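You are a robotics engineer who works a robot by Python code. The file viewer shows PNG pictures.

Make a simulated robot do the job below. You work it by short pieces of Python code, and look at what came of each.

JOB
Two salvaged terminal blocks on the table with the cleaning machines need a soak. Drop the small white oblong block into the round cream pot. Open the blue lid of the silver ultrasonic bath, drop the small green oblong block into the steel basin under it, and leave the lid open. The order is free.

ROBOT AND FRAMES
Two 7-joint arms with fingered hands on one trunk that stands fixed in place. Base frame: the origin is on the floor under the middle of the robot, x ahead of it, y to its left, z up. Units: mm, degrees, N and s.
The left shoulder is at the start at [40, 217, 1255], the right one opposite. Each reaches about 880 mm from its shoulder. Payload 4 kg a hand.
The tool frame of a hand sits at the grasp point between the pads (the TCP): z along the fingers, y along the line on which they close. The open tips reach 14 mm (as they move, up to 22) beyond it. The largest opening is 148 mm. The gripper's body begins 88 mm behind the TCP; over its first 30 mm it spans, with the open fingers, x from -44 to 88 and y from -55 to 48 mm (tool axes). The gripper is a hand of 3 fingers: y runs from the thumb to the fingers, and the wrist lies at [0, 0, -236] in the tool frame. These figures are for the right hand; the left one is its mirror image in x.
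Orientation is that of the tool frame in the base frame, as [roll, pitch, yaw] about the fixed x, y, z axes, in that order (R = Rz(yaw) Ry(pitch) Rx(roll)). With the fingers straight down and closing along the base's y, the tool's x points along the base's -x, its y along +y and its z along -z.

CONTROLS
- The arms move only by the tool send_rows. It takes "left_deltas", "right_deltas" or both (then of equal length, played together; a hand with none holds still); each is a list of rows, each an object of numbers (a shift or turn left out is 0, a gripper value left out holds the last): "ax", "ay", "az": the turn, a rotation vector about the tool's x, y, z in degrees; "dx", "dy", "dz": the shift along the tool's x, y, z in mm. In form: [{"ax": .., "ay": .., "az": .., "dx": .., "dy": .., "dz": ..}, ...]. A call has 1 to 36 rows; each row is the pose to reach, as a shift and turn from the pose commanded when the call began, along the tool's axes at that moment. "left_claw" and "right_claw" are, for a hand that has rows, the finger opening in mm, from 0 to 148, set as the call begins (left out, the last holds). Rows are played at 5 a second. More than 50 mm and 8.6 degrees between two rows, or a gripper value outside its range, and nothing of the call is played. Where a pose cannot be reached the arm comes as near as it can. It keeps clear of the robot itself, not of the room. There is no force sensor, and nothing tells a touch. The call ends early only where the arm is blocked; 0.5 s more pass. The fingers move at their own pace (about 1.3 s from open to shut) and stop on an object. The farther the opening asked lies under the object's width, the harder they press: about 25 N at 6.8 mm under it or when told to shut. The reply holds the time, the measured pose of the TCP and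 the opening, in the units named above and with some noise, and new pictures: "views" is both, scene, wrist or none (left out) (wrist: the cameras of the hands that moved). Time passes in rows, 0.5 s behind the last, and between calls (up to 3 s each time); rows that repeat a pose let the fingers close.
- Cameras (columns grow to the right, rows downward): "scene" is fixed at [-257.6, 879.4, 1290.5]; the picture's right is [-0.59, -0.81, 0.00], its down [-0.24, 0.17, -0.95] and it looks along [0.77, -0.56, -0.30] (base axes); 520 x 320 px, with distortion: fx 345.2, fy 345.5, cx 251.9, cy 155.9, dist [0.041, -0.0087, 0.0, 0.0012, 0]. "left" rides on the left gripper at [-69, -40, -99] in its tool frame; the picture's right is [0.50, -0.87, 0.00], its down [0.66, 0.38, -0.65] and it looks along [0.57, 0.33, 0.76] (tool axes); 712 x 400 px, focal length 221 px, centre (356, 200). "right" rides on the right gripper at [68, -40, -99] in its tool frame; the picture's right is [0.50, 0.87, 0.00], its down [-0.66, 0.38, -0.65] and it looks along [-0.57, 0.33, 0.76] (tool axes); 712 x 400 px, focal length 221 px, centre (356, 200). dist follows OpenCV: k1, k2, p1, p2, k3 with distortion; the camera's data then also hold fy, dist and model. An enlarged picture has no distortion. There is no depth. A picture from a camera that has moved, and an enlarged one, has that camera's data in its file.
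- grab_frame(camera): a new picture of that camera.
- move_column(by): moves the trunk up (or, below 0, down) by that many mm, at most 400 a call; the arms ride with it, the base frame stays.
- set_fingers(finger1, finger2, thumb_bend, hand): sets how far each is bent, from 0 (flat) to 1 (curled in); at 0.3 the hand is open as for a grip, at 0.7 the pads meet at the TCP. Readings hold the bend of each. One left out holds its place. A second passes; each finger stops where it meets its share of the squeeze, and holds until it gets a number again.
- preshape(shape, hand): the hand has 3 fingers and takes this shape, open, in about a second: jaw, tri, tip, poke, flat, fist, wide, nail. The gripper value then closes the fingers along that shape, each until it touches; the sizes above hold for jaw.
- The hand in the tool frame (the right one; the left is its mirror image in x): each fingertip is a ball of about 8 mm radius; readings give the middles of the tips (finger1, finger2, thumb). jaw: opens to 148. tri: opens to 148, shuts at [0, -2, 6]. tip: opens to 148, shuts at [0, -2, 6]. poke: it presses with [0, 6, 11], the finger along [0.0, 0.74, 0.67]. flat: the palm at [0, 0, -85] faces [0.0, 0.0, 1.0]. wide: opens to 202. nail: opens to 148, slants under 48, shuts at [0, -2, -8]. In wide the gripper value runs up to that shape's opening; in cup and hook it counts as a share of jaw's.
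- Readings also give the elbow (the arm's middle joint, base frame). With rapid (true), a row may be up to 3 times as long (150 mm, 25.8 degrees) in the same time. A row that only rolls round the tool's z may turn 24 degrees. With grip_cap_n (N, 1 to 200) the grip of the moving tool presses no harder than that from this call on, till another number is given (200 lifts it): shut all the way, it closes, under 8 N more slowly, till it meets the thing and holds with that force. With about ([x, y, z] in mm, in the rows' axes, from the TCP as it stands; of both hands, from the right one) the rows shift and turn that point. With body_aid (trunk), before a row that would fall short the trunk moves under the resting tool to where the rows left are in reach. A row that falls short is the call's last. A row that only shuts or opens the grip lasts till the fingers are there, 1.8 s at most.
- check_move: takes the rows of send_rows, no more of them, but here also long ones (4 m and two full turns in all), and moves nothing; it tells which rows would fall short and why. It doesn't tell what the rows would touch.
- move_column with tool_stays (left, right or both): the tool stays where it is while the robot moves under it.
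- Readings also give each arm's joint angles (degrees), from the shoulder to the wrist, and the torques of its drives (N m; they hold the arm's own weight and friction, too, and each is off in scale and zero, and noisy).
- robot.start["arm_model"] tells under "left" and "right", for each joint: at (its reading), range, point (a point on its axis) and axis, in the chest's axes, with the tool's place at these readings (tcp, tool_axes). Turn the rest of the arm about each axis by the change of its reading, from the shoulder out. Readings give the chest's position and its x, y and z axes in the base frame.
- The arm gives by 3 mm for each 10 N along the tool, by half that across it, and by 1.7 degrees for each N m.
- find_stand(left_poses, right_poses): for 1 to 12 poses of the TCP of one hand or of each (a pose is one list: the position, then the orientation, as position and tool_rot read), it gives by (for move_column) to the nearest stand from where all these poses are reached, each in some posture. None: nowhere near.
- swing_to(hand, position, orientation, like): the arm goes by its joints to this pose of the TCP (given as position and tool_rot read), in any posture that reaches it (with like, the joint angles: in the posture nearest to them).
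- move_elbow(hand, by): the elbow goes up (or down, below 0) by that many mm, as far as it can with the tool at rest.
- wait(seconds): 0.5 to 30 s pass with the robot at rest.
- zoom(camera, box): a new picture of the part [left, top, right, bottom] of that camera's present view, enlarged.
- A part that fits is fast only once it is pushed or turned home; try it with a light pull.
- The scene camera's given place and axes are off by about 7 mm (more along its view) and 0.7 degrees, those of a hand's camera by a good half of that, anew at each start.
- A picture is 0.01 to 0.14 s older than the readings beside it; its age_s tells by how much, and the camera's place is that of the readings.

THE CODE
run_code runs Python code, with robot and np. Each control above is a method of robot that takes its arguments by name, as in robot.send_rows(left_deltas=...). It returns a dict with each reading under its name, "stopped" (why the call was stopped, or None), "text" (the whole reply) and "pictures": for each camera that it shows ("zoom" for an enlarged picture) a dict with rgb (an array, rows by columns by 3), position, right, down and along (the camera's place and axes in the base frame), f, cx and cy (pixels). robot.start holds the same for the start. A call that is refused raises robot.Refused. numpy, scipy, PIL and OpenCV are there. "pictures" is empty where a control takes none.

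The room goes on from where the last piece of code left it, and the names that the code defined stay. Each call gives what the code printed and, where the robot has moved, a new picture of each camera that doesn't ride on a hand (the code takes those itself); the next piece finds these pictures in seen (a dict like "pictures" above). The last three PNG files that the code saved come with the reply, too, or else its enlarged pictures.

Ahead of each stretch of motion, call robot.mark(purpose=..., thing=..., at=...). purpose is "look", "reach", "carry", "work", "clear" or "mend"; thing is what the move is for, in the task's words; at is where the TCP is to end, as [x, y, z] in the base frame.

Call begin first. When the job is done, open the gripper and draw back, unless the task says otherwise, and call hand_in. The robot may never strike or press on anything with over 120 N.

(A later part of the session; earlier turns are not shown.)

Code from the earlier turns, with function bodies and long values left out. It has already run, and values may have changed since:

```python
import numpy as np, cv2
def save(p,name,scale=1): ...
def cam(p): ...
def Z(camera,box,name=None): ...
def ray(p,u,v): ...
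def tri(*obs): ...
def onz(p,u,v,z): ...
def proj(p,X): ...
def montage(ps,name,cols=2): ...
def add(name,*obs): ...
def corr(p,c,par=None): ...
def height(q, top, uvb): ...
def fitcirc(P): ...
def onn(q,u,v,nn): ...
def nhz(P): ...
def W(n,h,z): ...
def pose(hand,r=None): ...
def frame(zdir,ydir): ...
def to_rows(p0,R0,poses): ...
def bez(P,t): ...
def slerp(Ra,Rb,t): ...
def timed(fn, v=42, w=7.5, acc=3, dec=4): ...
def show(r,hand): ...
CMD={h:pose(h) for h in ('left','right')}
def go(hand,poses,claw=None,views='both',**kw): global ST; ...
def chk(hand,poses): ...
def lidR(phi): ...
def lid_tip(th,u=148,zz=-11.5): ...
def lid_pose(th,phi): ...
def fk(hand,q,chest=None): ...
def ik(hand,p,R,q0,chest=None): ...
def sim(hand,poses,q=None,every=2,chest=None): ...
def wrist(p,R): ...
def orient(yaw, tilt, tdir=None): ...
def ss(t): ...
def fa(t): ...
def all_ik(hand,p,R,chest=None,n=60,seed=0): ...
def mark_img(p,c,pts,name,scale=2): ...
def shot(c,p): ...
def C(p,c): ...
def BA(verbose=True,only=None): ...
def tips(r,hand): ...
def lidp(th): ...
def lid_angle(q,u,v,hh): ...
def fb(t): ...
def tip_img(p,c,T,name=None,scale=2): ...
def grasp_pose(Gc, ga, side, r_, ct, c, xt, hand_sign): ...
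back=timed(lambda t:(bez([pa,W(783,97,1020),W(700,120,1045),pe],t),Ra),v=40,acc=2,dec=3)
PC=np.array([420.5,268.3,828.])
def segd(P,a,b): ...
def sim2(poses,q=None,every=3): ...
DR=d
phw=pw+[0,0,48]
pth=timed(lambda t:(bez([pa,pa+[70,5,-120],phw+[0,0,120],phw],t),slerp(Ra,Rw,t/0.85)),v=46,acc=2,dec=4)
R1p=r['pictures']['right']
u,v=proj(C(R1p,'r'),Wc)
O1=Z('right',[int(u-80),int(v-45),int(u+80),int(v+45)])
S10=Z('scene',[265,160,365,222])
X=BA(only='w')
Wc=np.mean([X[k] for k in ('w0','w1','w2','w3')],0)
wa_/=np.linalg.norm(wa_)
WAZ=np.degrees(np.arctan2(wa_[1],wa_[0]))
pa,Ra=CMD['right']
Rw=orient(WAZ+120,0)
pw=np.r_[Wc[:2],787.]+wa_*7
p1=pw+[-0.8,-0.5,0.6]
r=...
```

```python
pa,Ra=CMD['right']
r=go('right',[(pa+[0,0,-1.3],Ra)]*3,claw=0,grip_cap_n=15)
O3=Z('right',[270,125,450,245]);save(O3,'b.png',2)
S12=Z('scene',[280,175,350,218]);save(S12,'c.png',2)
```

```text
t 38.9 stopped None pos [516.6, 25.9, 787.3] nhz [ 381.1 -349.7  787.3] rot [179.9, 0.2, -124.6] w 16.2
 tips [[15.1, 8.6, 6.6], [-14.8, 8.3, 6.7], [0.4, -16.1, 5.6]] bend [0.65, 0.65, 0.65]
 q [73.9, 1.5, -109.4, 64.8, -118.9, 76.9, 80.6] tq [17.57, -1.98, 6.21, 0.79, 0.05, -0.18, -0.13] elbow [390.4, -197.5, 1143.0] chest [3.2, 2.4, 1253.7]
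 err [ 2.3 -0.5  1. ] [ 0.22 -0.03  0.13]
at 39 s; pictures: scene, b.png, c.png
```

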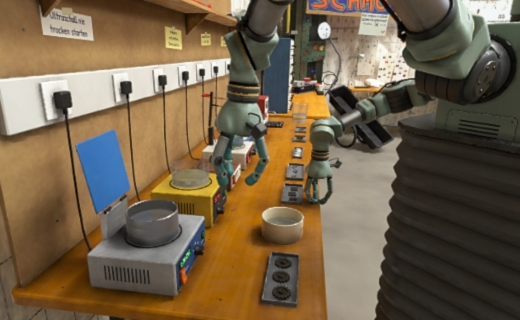

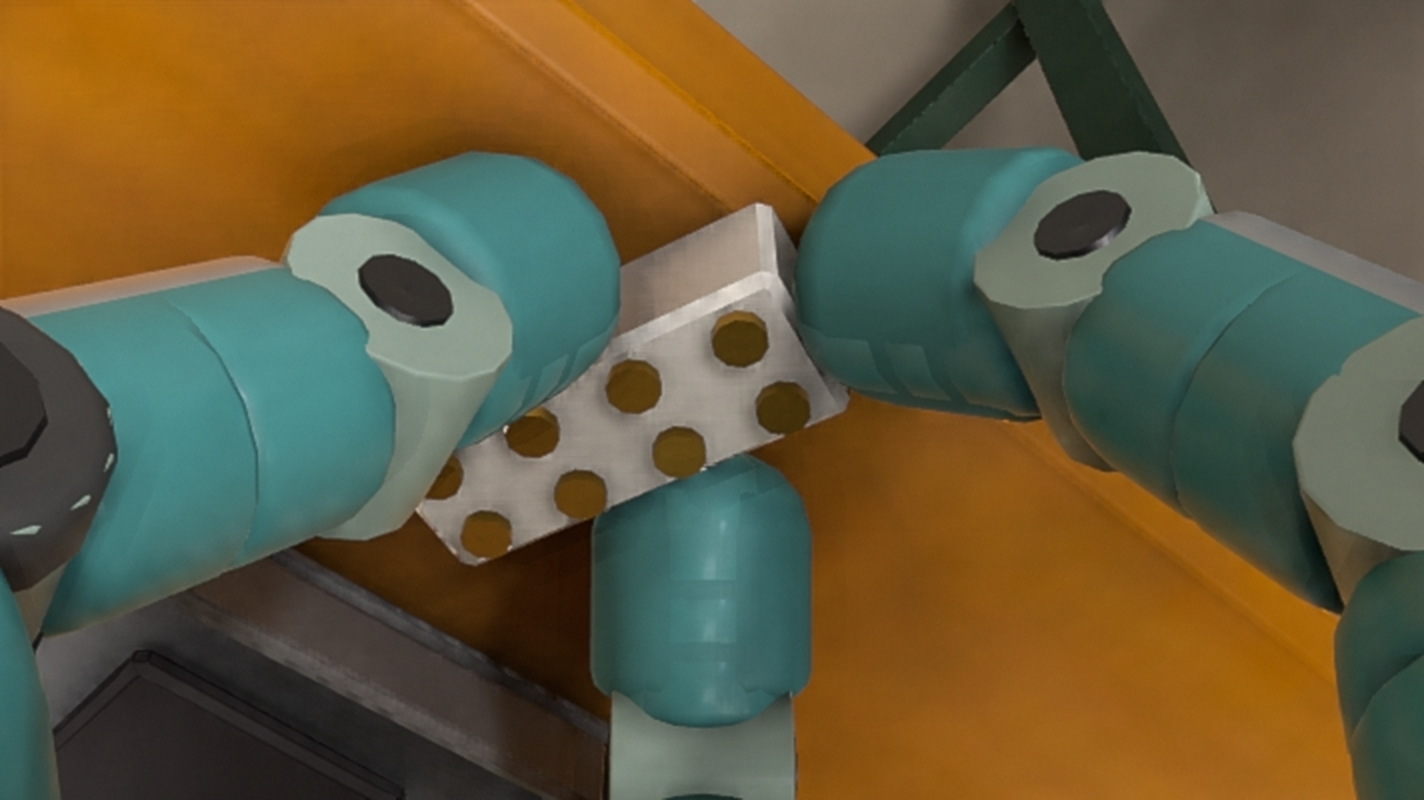

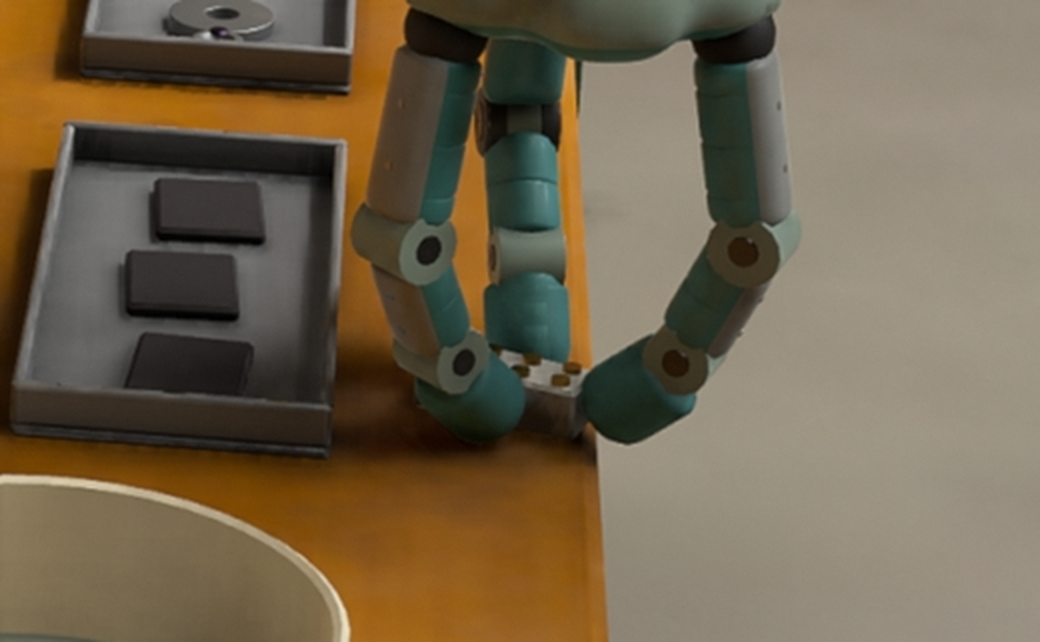

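```python
pa,Ra=CMD['right']
pp=PC+[0,0,14]
robot.mark(purpose='carry',thing='small white oblong block',at=[float(x) for x in pp])
r=go('right',[(pa+W(a,b,d),Ra) for a,b,d in ((0,0,5),(1,0,12),(4,1,21),(9,3,31))])
O4=Z('right',[270,125,450,245]);save(O4,'b.png',2)
S13=Z('scene',[280,170,350,213]);save(S13,'c.png',2)
```

```text
t 40.4 stopped None pos [518.6, 33.0, 819.4] nhz [ 387.6 -346.1  819.4] rot [179.9, 0.2, -124.6] w 19.0
 tips [[11.0, 6.5, 2.6], [-11.6, 8.1, 4.3], [-0.2, -14.6, 5.6]] bend [0.69, 0.67, 0.65]
 q [77.1, 1.5, -108.6, 67.2, -117.8, 79.6, 80.8] tq [18.23, -1.8, 7.15, 0.24, 0.0, -0.05, -0.16] elbow [394.2, -198.0, 1165.3] chest [3.4, 2.5, 1253.7]
 err [ 0.1 -1.9  2.1] [ 0.22 -0.03  0.13]
at 40 s; pictures: scene, b.png, c.png
```

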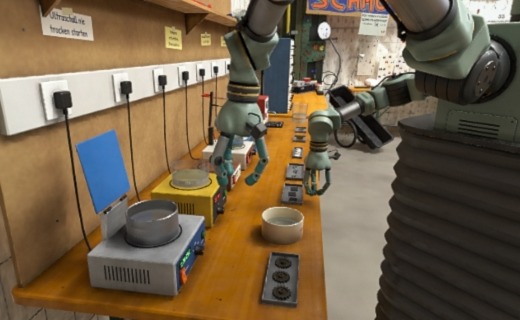

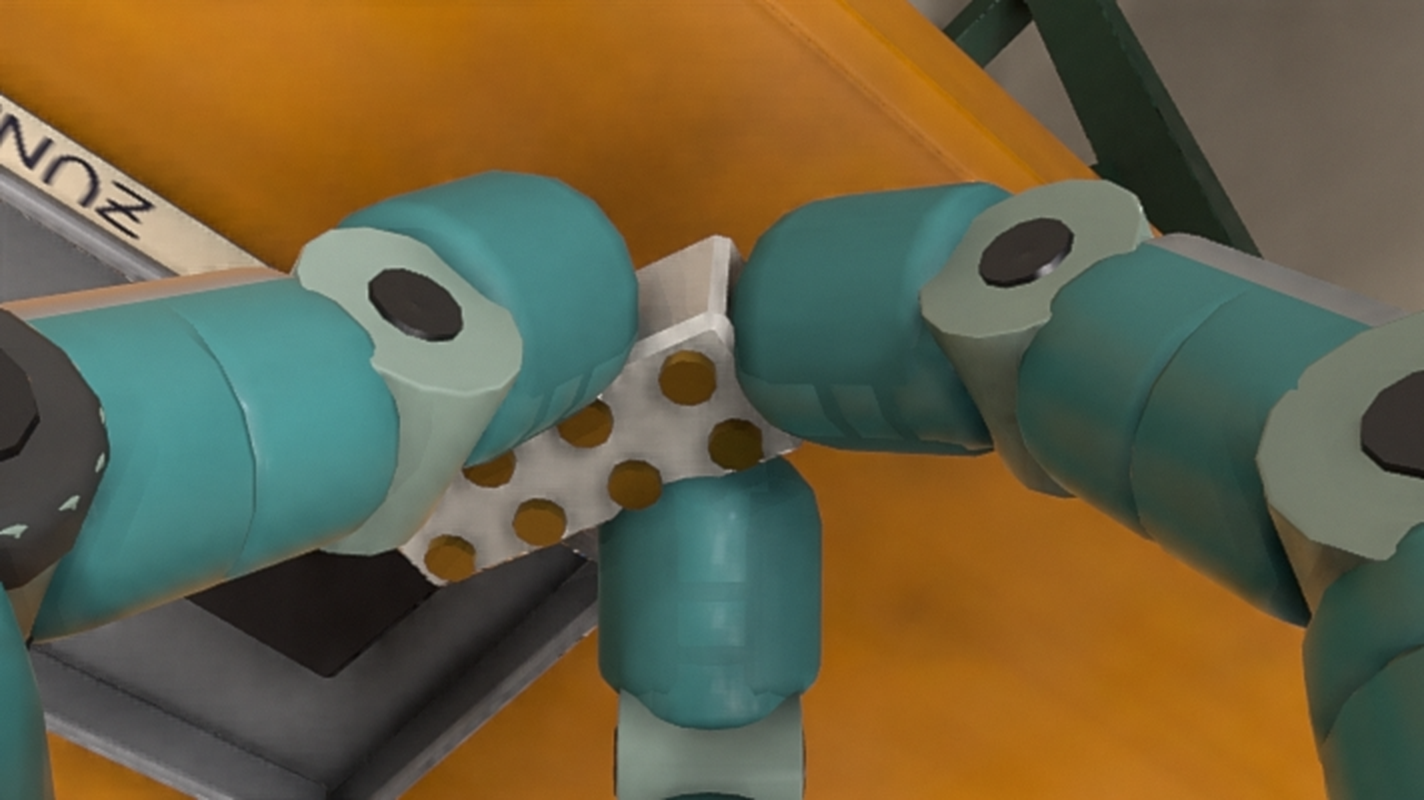

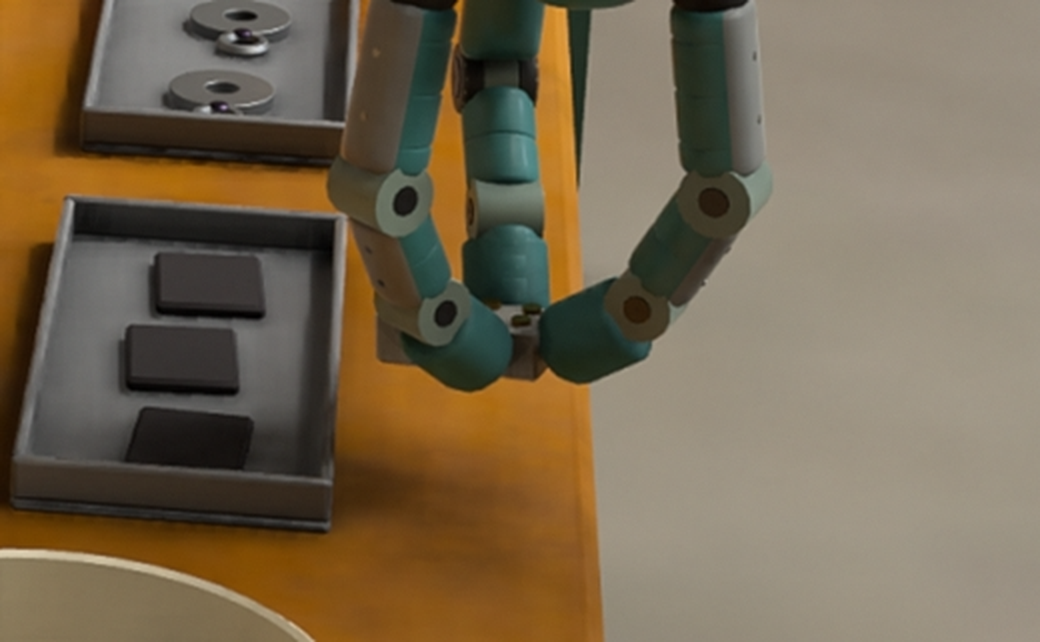

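```python
pa,Ra=CMD['right'];Rp=orient(WAZ+120-10,18,DR);pp=PC+[0,0,12]
car=timed(lambda t:(bez([pa,pa+W(12,10,70),PC+[0,0,75]-DR*40,PC+[0,0,70],pp],t),slerp(Ra,Rp,ss(t/0.85))),v=32,w=5,acc=2,dec=5)
def rimgap(p,R,r0):
    m=99
    for a in (30,150,270):
        e=np.array([np.cos(np.radians(a)),np.sin(np.radians(a)),0])
        K=[e*(r0+3)+[0,0,9],e*(r0+17)+[0,0,-7],e*(r0+36)+[0,0,-39]]
        for i in range(2):
            for t in np.linspace(0,1,8):
                P=p+R.apply(K[i]*(1-t)+K[i+1]*t);m=min(m,np.hypot(np.linalg.norm(P[:2]-PC[:2])-59,max(P[2]-828,0))-11.5)
    return round(m,1)
print([rimgap(p,R,14) for p,R in car],'open',rimgap(pp,Rp,27))
c=robot.check_move(right_deltas=to_rows(pa,Ra,car));print(c['text'])
if 'every row is in reach' in c['text'] and min(rimgap(p,R,14) for p,R in car)>6:
    robot.mark(purpose='carry',thing='small white oblong block',at=[float(x) for x in pp])
    r=go('right',car)
    R2p=r['pictures']['right'];save(R2p,'a.png',2);S14=Z('scene',[230,175,340,255]);save(S14,'b.png',2)
```

```text
[99, 99, 99, 99, np.float64(81.5), np.float64(61.8), np.float64(47.6), np.float64(39.9), np.float64(37.6), np.float64(39.6), np.float64(34.6), np.float64(25.3), np.float64(18.9), np.float64(15.4)] open 4.3
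every row is in reach
right fingertips at the last pose, as now bent (base frame): [[410.0, 266.0, 836.0], [424.0, 282.0, 841.0], [432.0, 258.0, 836.0]]
t 43.7 stopped None pos [420.7, 267.9, 842.4] nhz [ 486.1 -111.5  842.4] rot [178.0, 18.3, -134.7] w 17.7
 tips [[11.0, 5.7, 5.0], [-13.3, 7.4, 5.2], [0.1, -16.5, 5.2]] bend [0.68, 0.67, 0.65]
 q [71.1, -20.2, -104.7, 68.1, -138.0, 73.8, 120.8] tq [13.78, -3.45, 7.54, 2.16, -0.17, -0.29, 0.0] elbow [352.5, -61.9, 1140.3] chest [3.7, 3.9, 1254.5]
 err [ 0.2 -0.4  2.4] [ 0.2  -0.4   0.32]
at 44 s; pictures: scene, a.png, b.png
```

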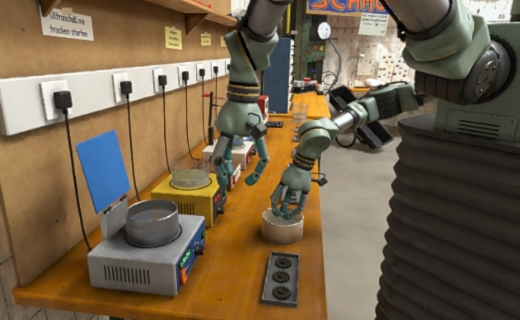

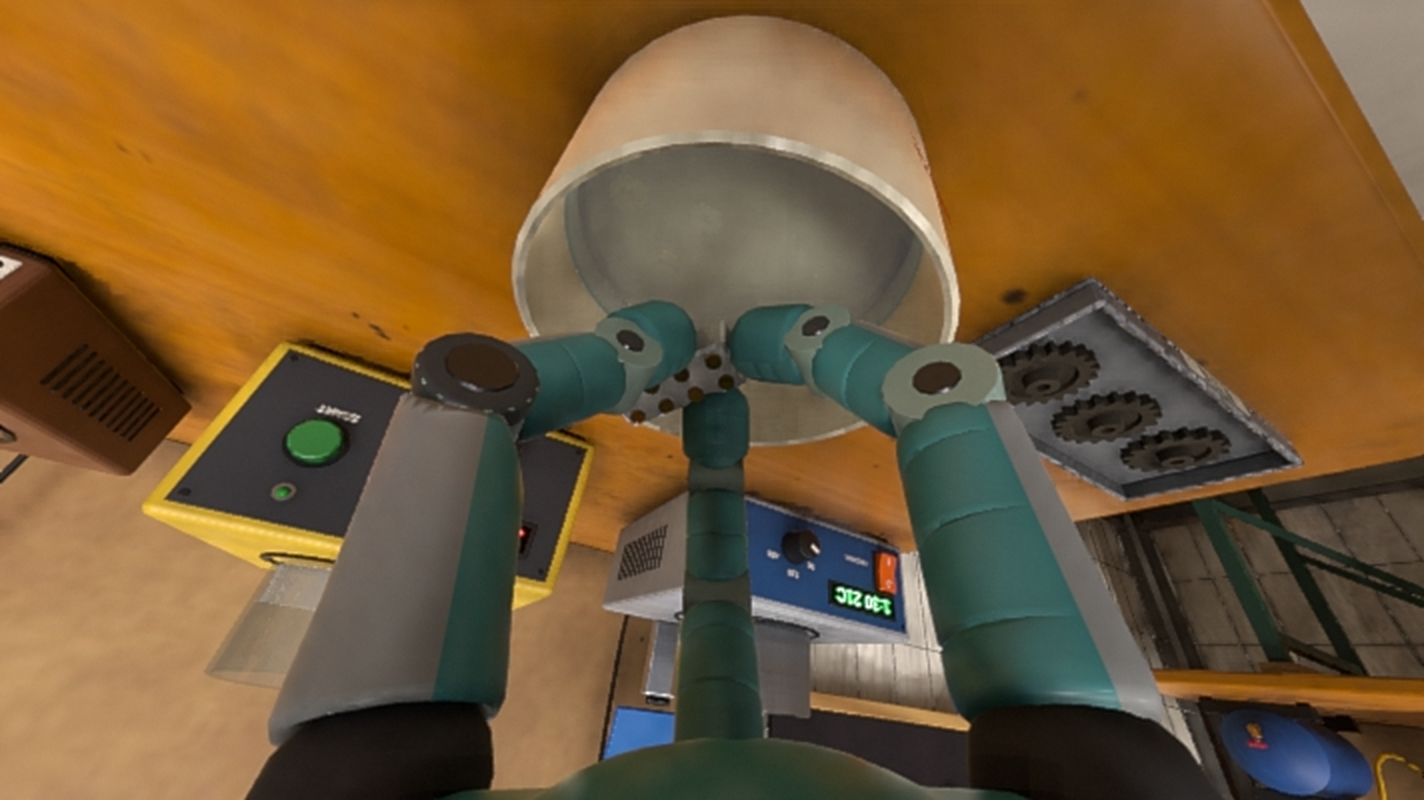

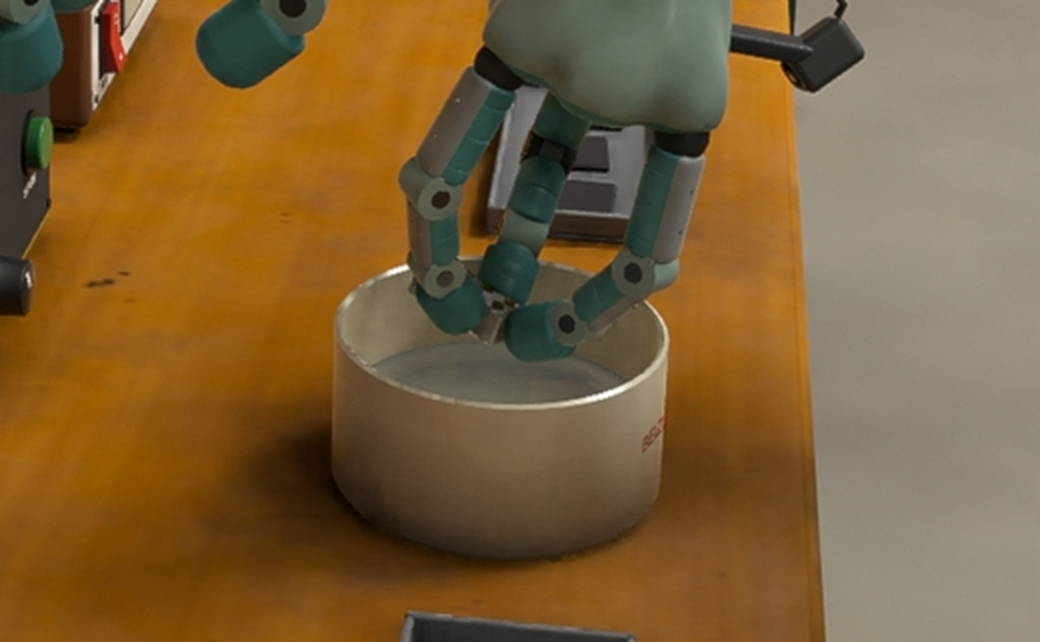

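```python
robot.mark(purpose='clear',thing='small white oblong block',at=[float(x) for x in CMD['right'][0]])
r=go('right',[CMD['right']],claw=39)
O5=Z('right',[240,50,500,240]);save(O5,'a.png',2);S15=Z('scene',[230,175,340,255]);save(S15,'b.png',2)
pa,Ra=CMD['right'];pe=np.array([400,60,1030.])
backR=timed(lambda t:(bez([pa,pa+[0,0,80],pa+[-10,-70,160],pe],t),slerp(Ra,orient(WAZ+110,8,DR),ss(t))),v=40,acc=2,dec=3)
print([rimgap(p,R,28) for p,R in backR]);chk('right',backR)
```

```text
t 44.9 stopped None pos [420.7, 268.0, 840.4] nhz [ 486.2 -111.4  840.4] rot [178.0, 18.3, -134.7] w 39.2
 tips [[23.1, 13.4, 6.7], [-23.7, 14.6, 5.1], [0.0, -27.4, 6.1]] bend [0.6, 0.6, 0.59]
 q [71.0, -20.3, -104.8, 67.9, -138.0, 73.8, 120.8] tq [13.48, -3.86, 6.86, 1.45, -0.2, -0.12, -0.14] elbow [352.9, -60.0, 1139.8] chest [3.6, 3.9, 1254.5]
 err [ 0.2 -0.3  0.4] [ 0.2  -0.4   0.32]
[np.float64(12.2), np.float64(30.9), np.float64(57.1), np.float64(84.2), 99, 99, 99, 99, 99, 99, 99]
11 rows: every row is in reach
right fingertips at the last pose, as now bent (base frame): [[374.0, 53.0, 1022.0], [407.0, 86.0, 1030.0], [419.0, 40.0, 1024.0]]
at 45 s; pictures: scene, a.png, b.png
```

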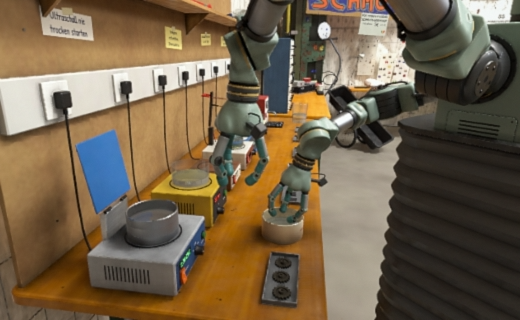

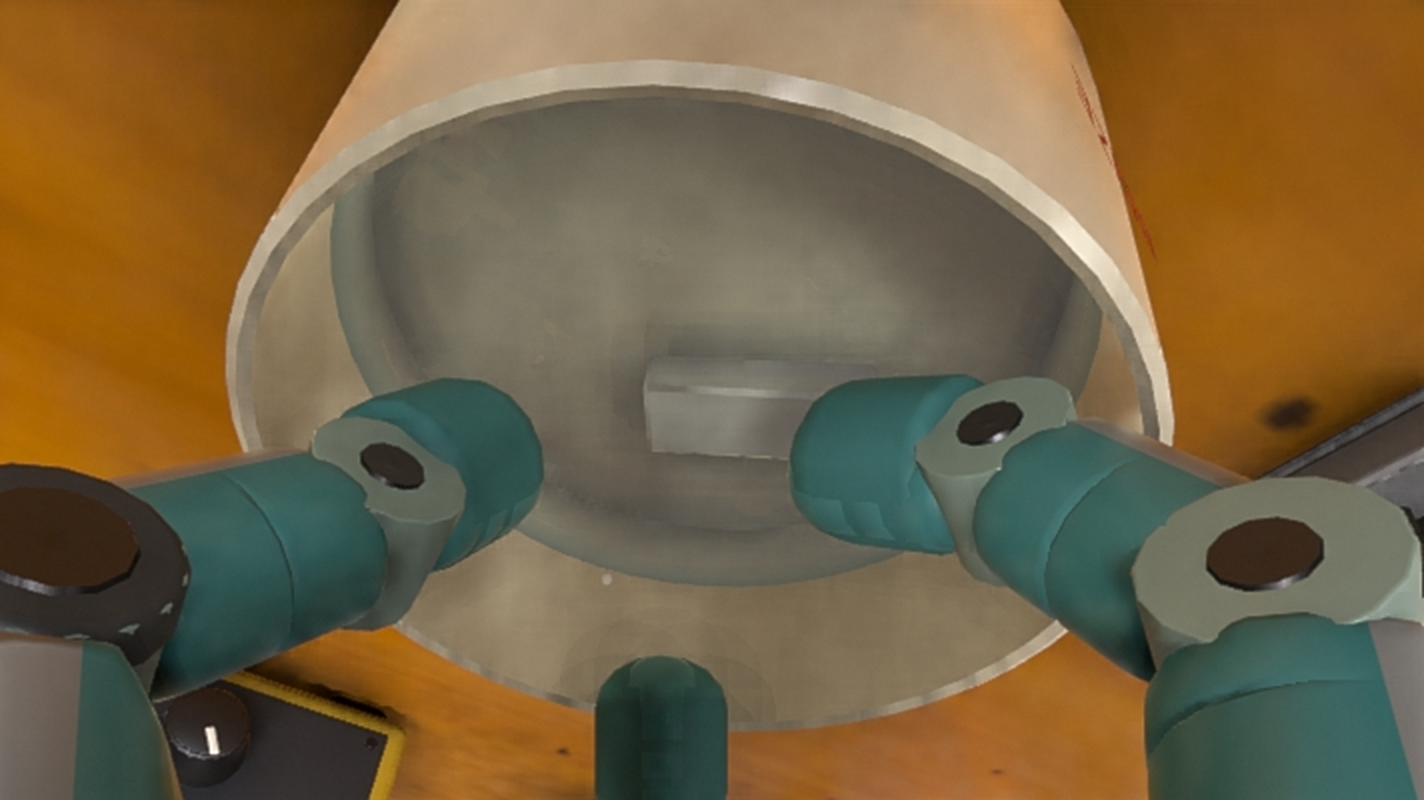

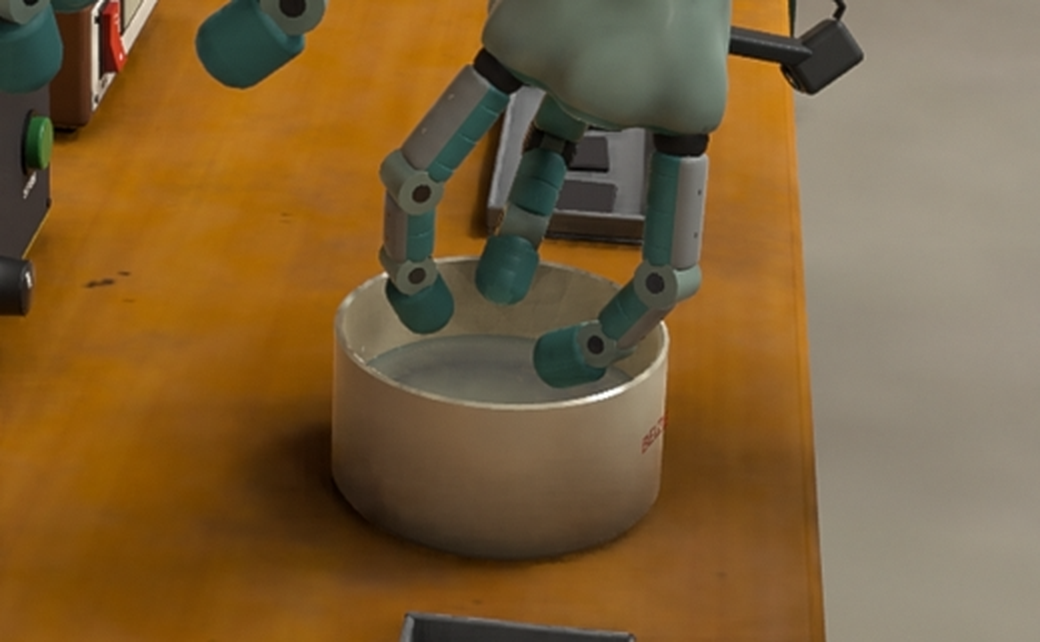

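```python
robot.mark(purpose='clear',thing='round cream pot',at=[float(x) for x in backR[-1][0]])
r=go('right',backR)
RF=r['pictures']['right'];LF=robot.grab_frame(camera='left')['pictures']['left']
F1=Z('scene',[40,110,340,315]);save(F1,'a.png',2)
u,v=proj(C(RF,'r'),PC);F2=Z('right',[max(0,int(u-70)),max(0,int(v-55)),min(712,int(u+70)),min(400,int(v+45))])
F3=Z('left',[370,160,510,250]);montage([F2,F3],'b.png')
F4=Z('scene',[40,110,240,260]);print(lid_angle(C(F4,'s'),246/2,152/2,169.4));save(F4,'c.png',2)
```

```text
t 47.7 stopped None pos [399.9, 61.4, 1032.1] nhz [ 324.5 -241.7 1032.1] rot [179.2, 8.1, -134.6] w 39.6
 tips [[24.1, 14.1, 5.6], [-23.7, 14.6, 5.1], [0.0, -27.4, 6.1]] bend [0.6, 0.6, 0.59]
 q [95.5, 9.3, -93.9, 112.0, -121.8, 96.0, 118.6] tq [15.78, -0.77, 8.39, -0.26, 0.03, -0.12, -0.17] elbow [403.8, -245.5, 1287.7] chest [4.6, 3.7, 1254.7]
 err [-0.1  1.4  2.1] [ 0.02 -0.2   0.18]
(array([ 903.8,  169.4, 1096.4]), np.float64(98.2), np.float64(168.0))
at 48 s; pictures: scene, a.png, b.png, c.png
```

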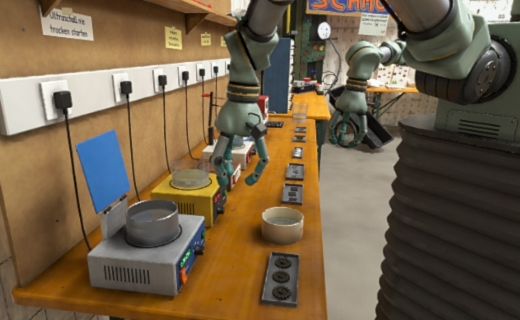

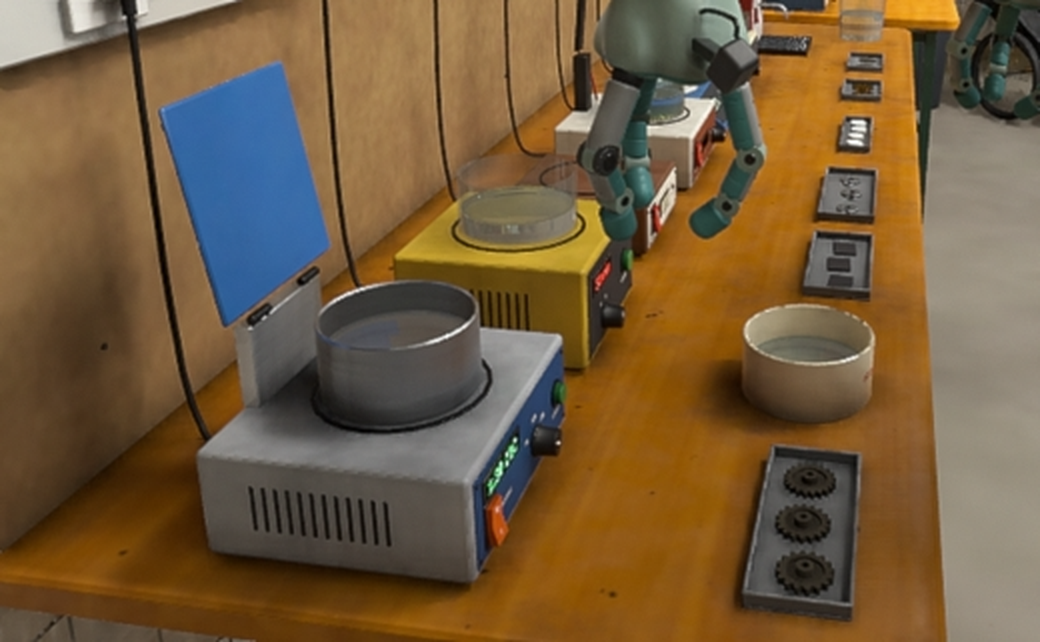

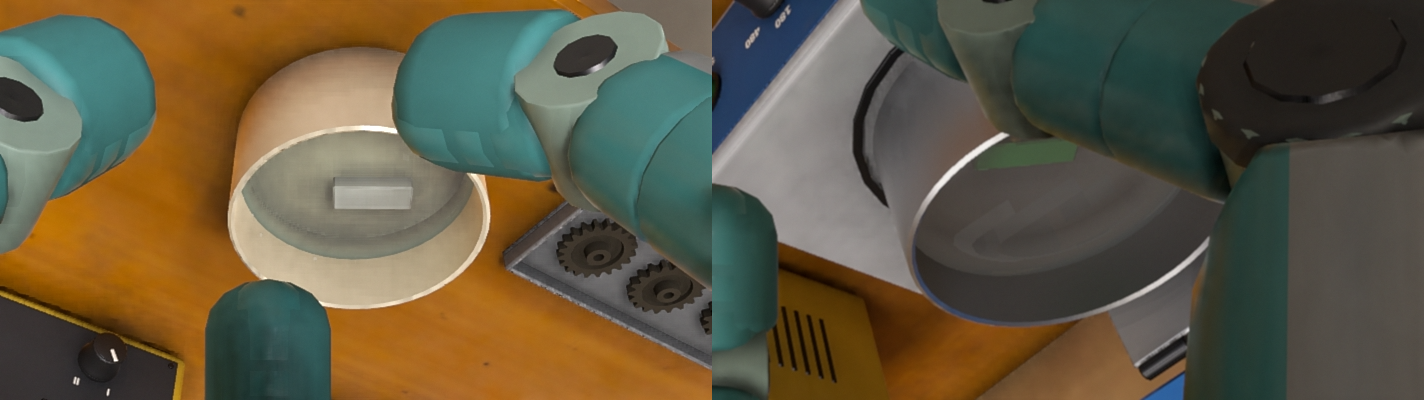

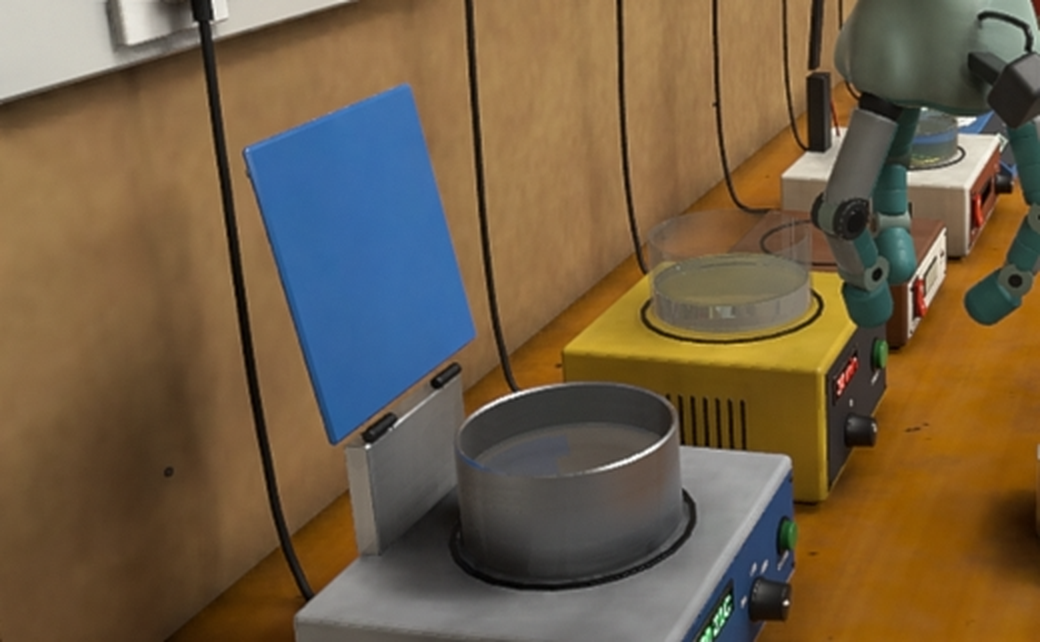

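Request:
hand_in()

```text
Handed in.
```

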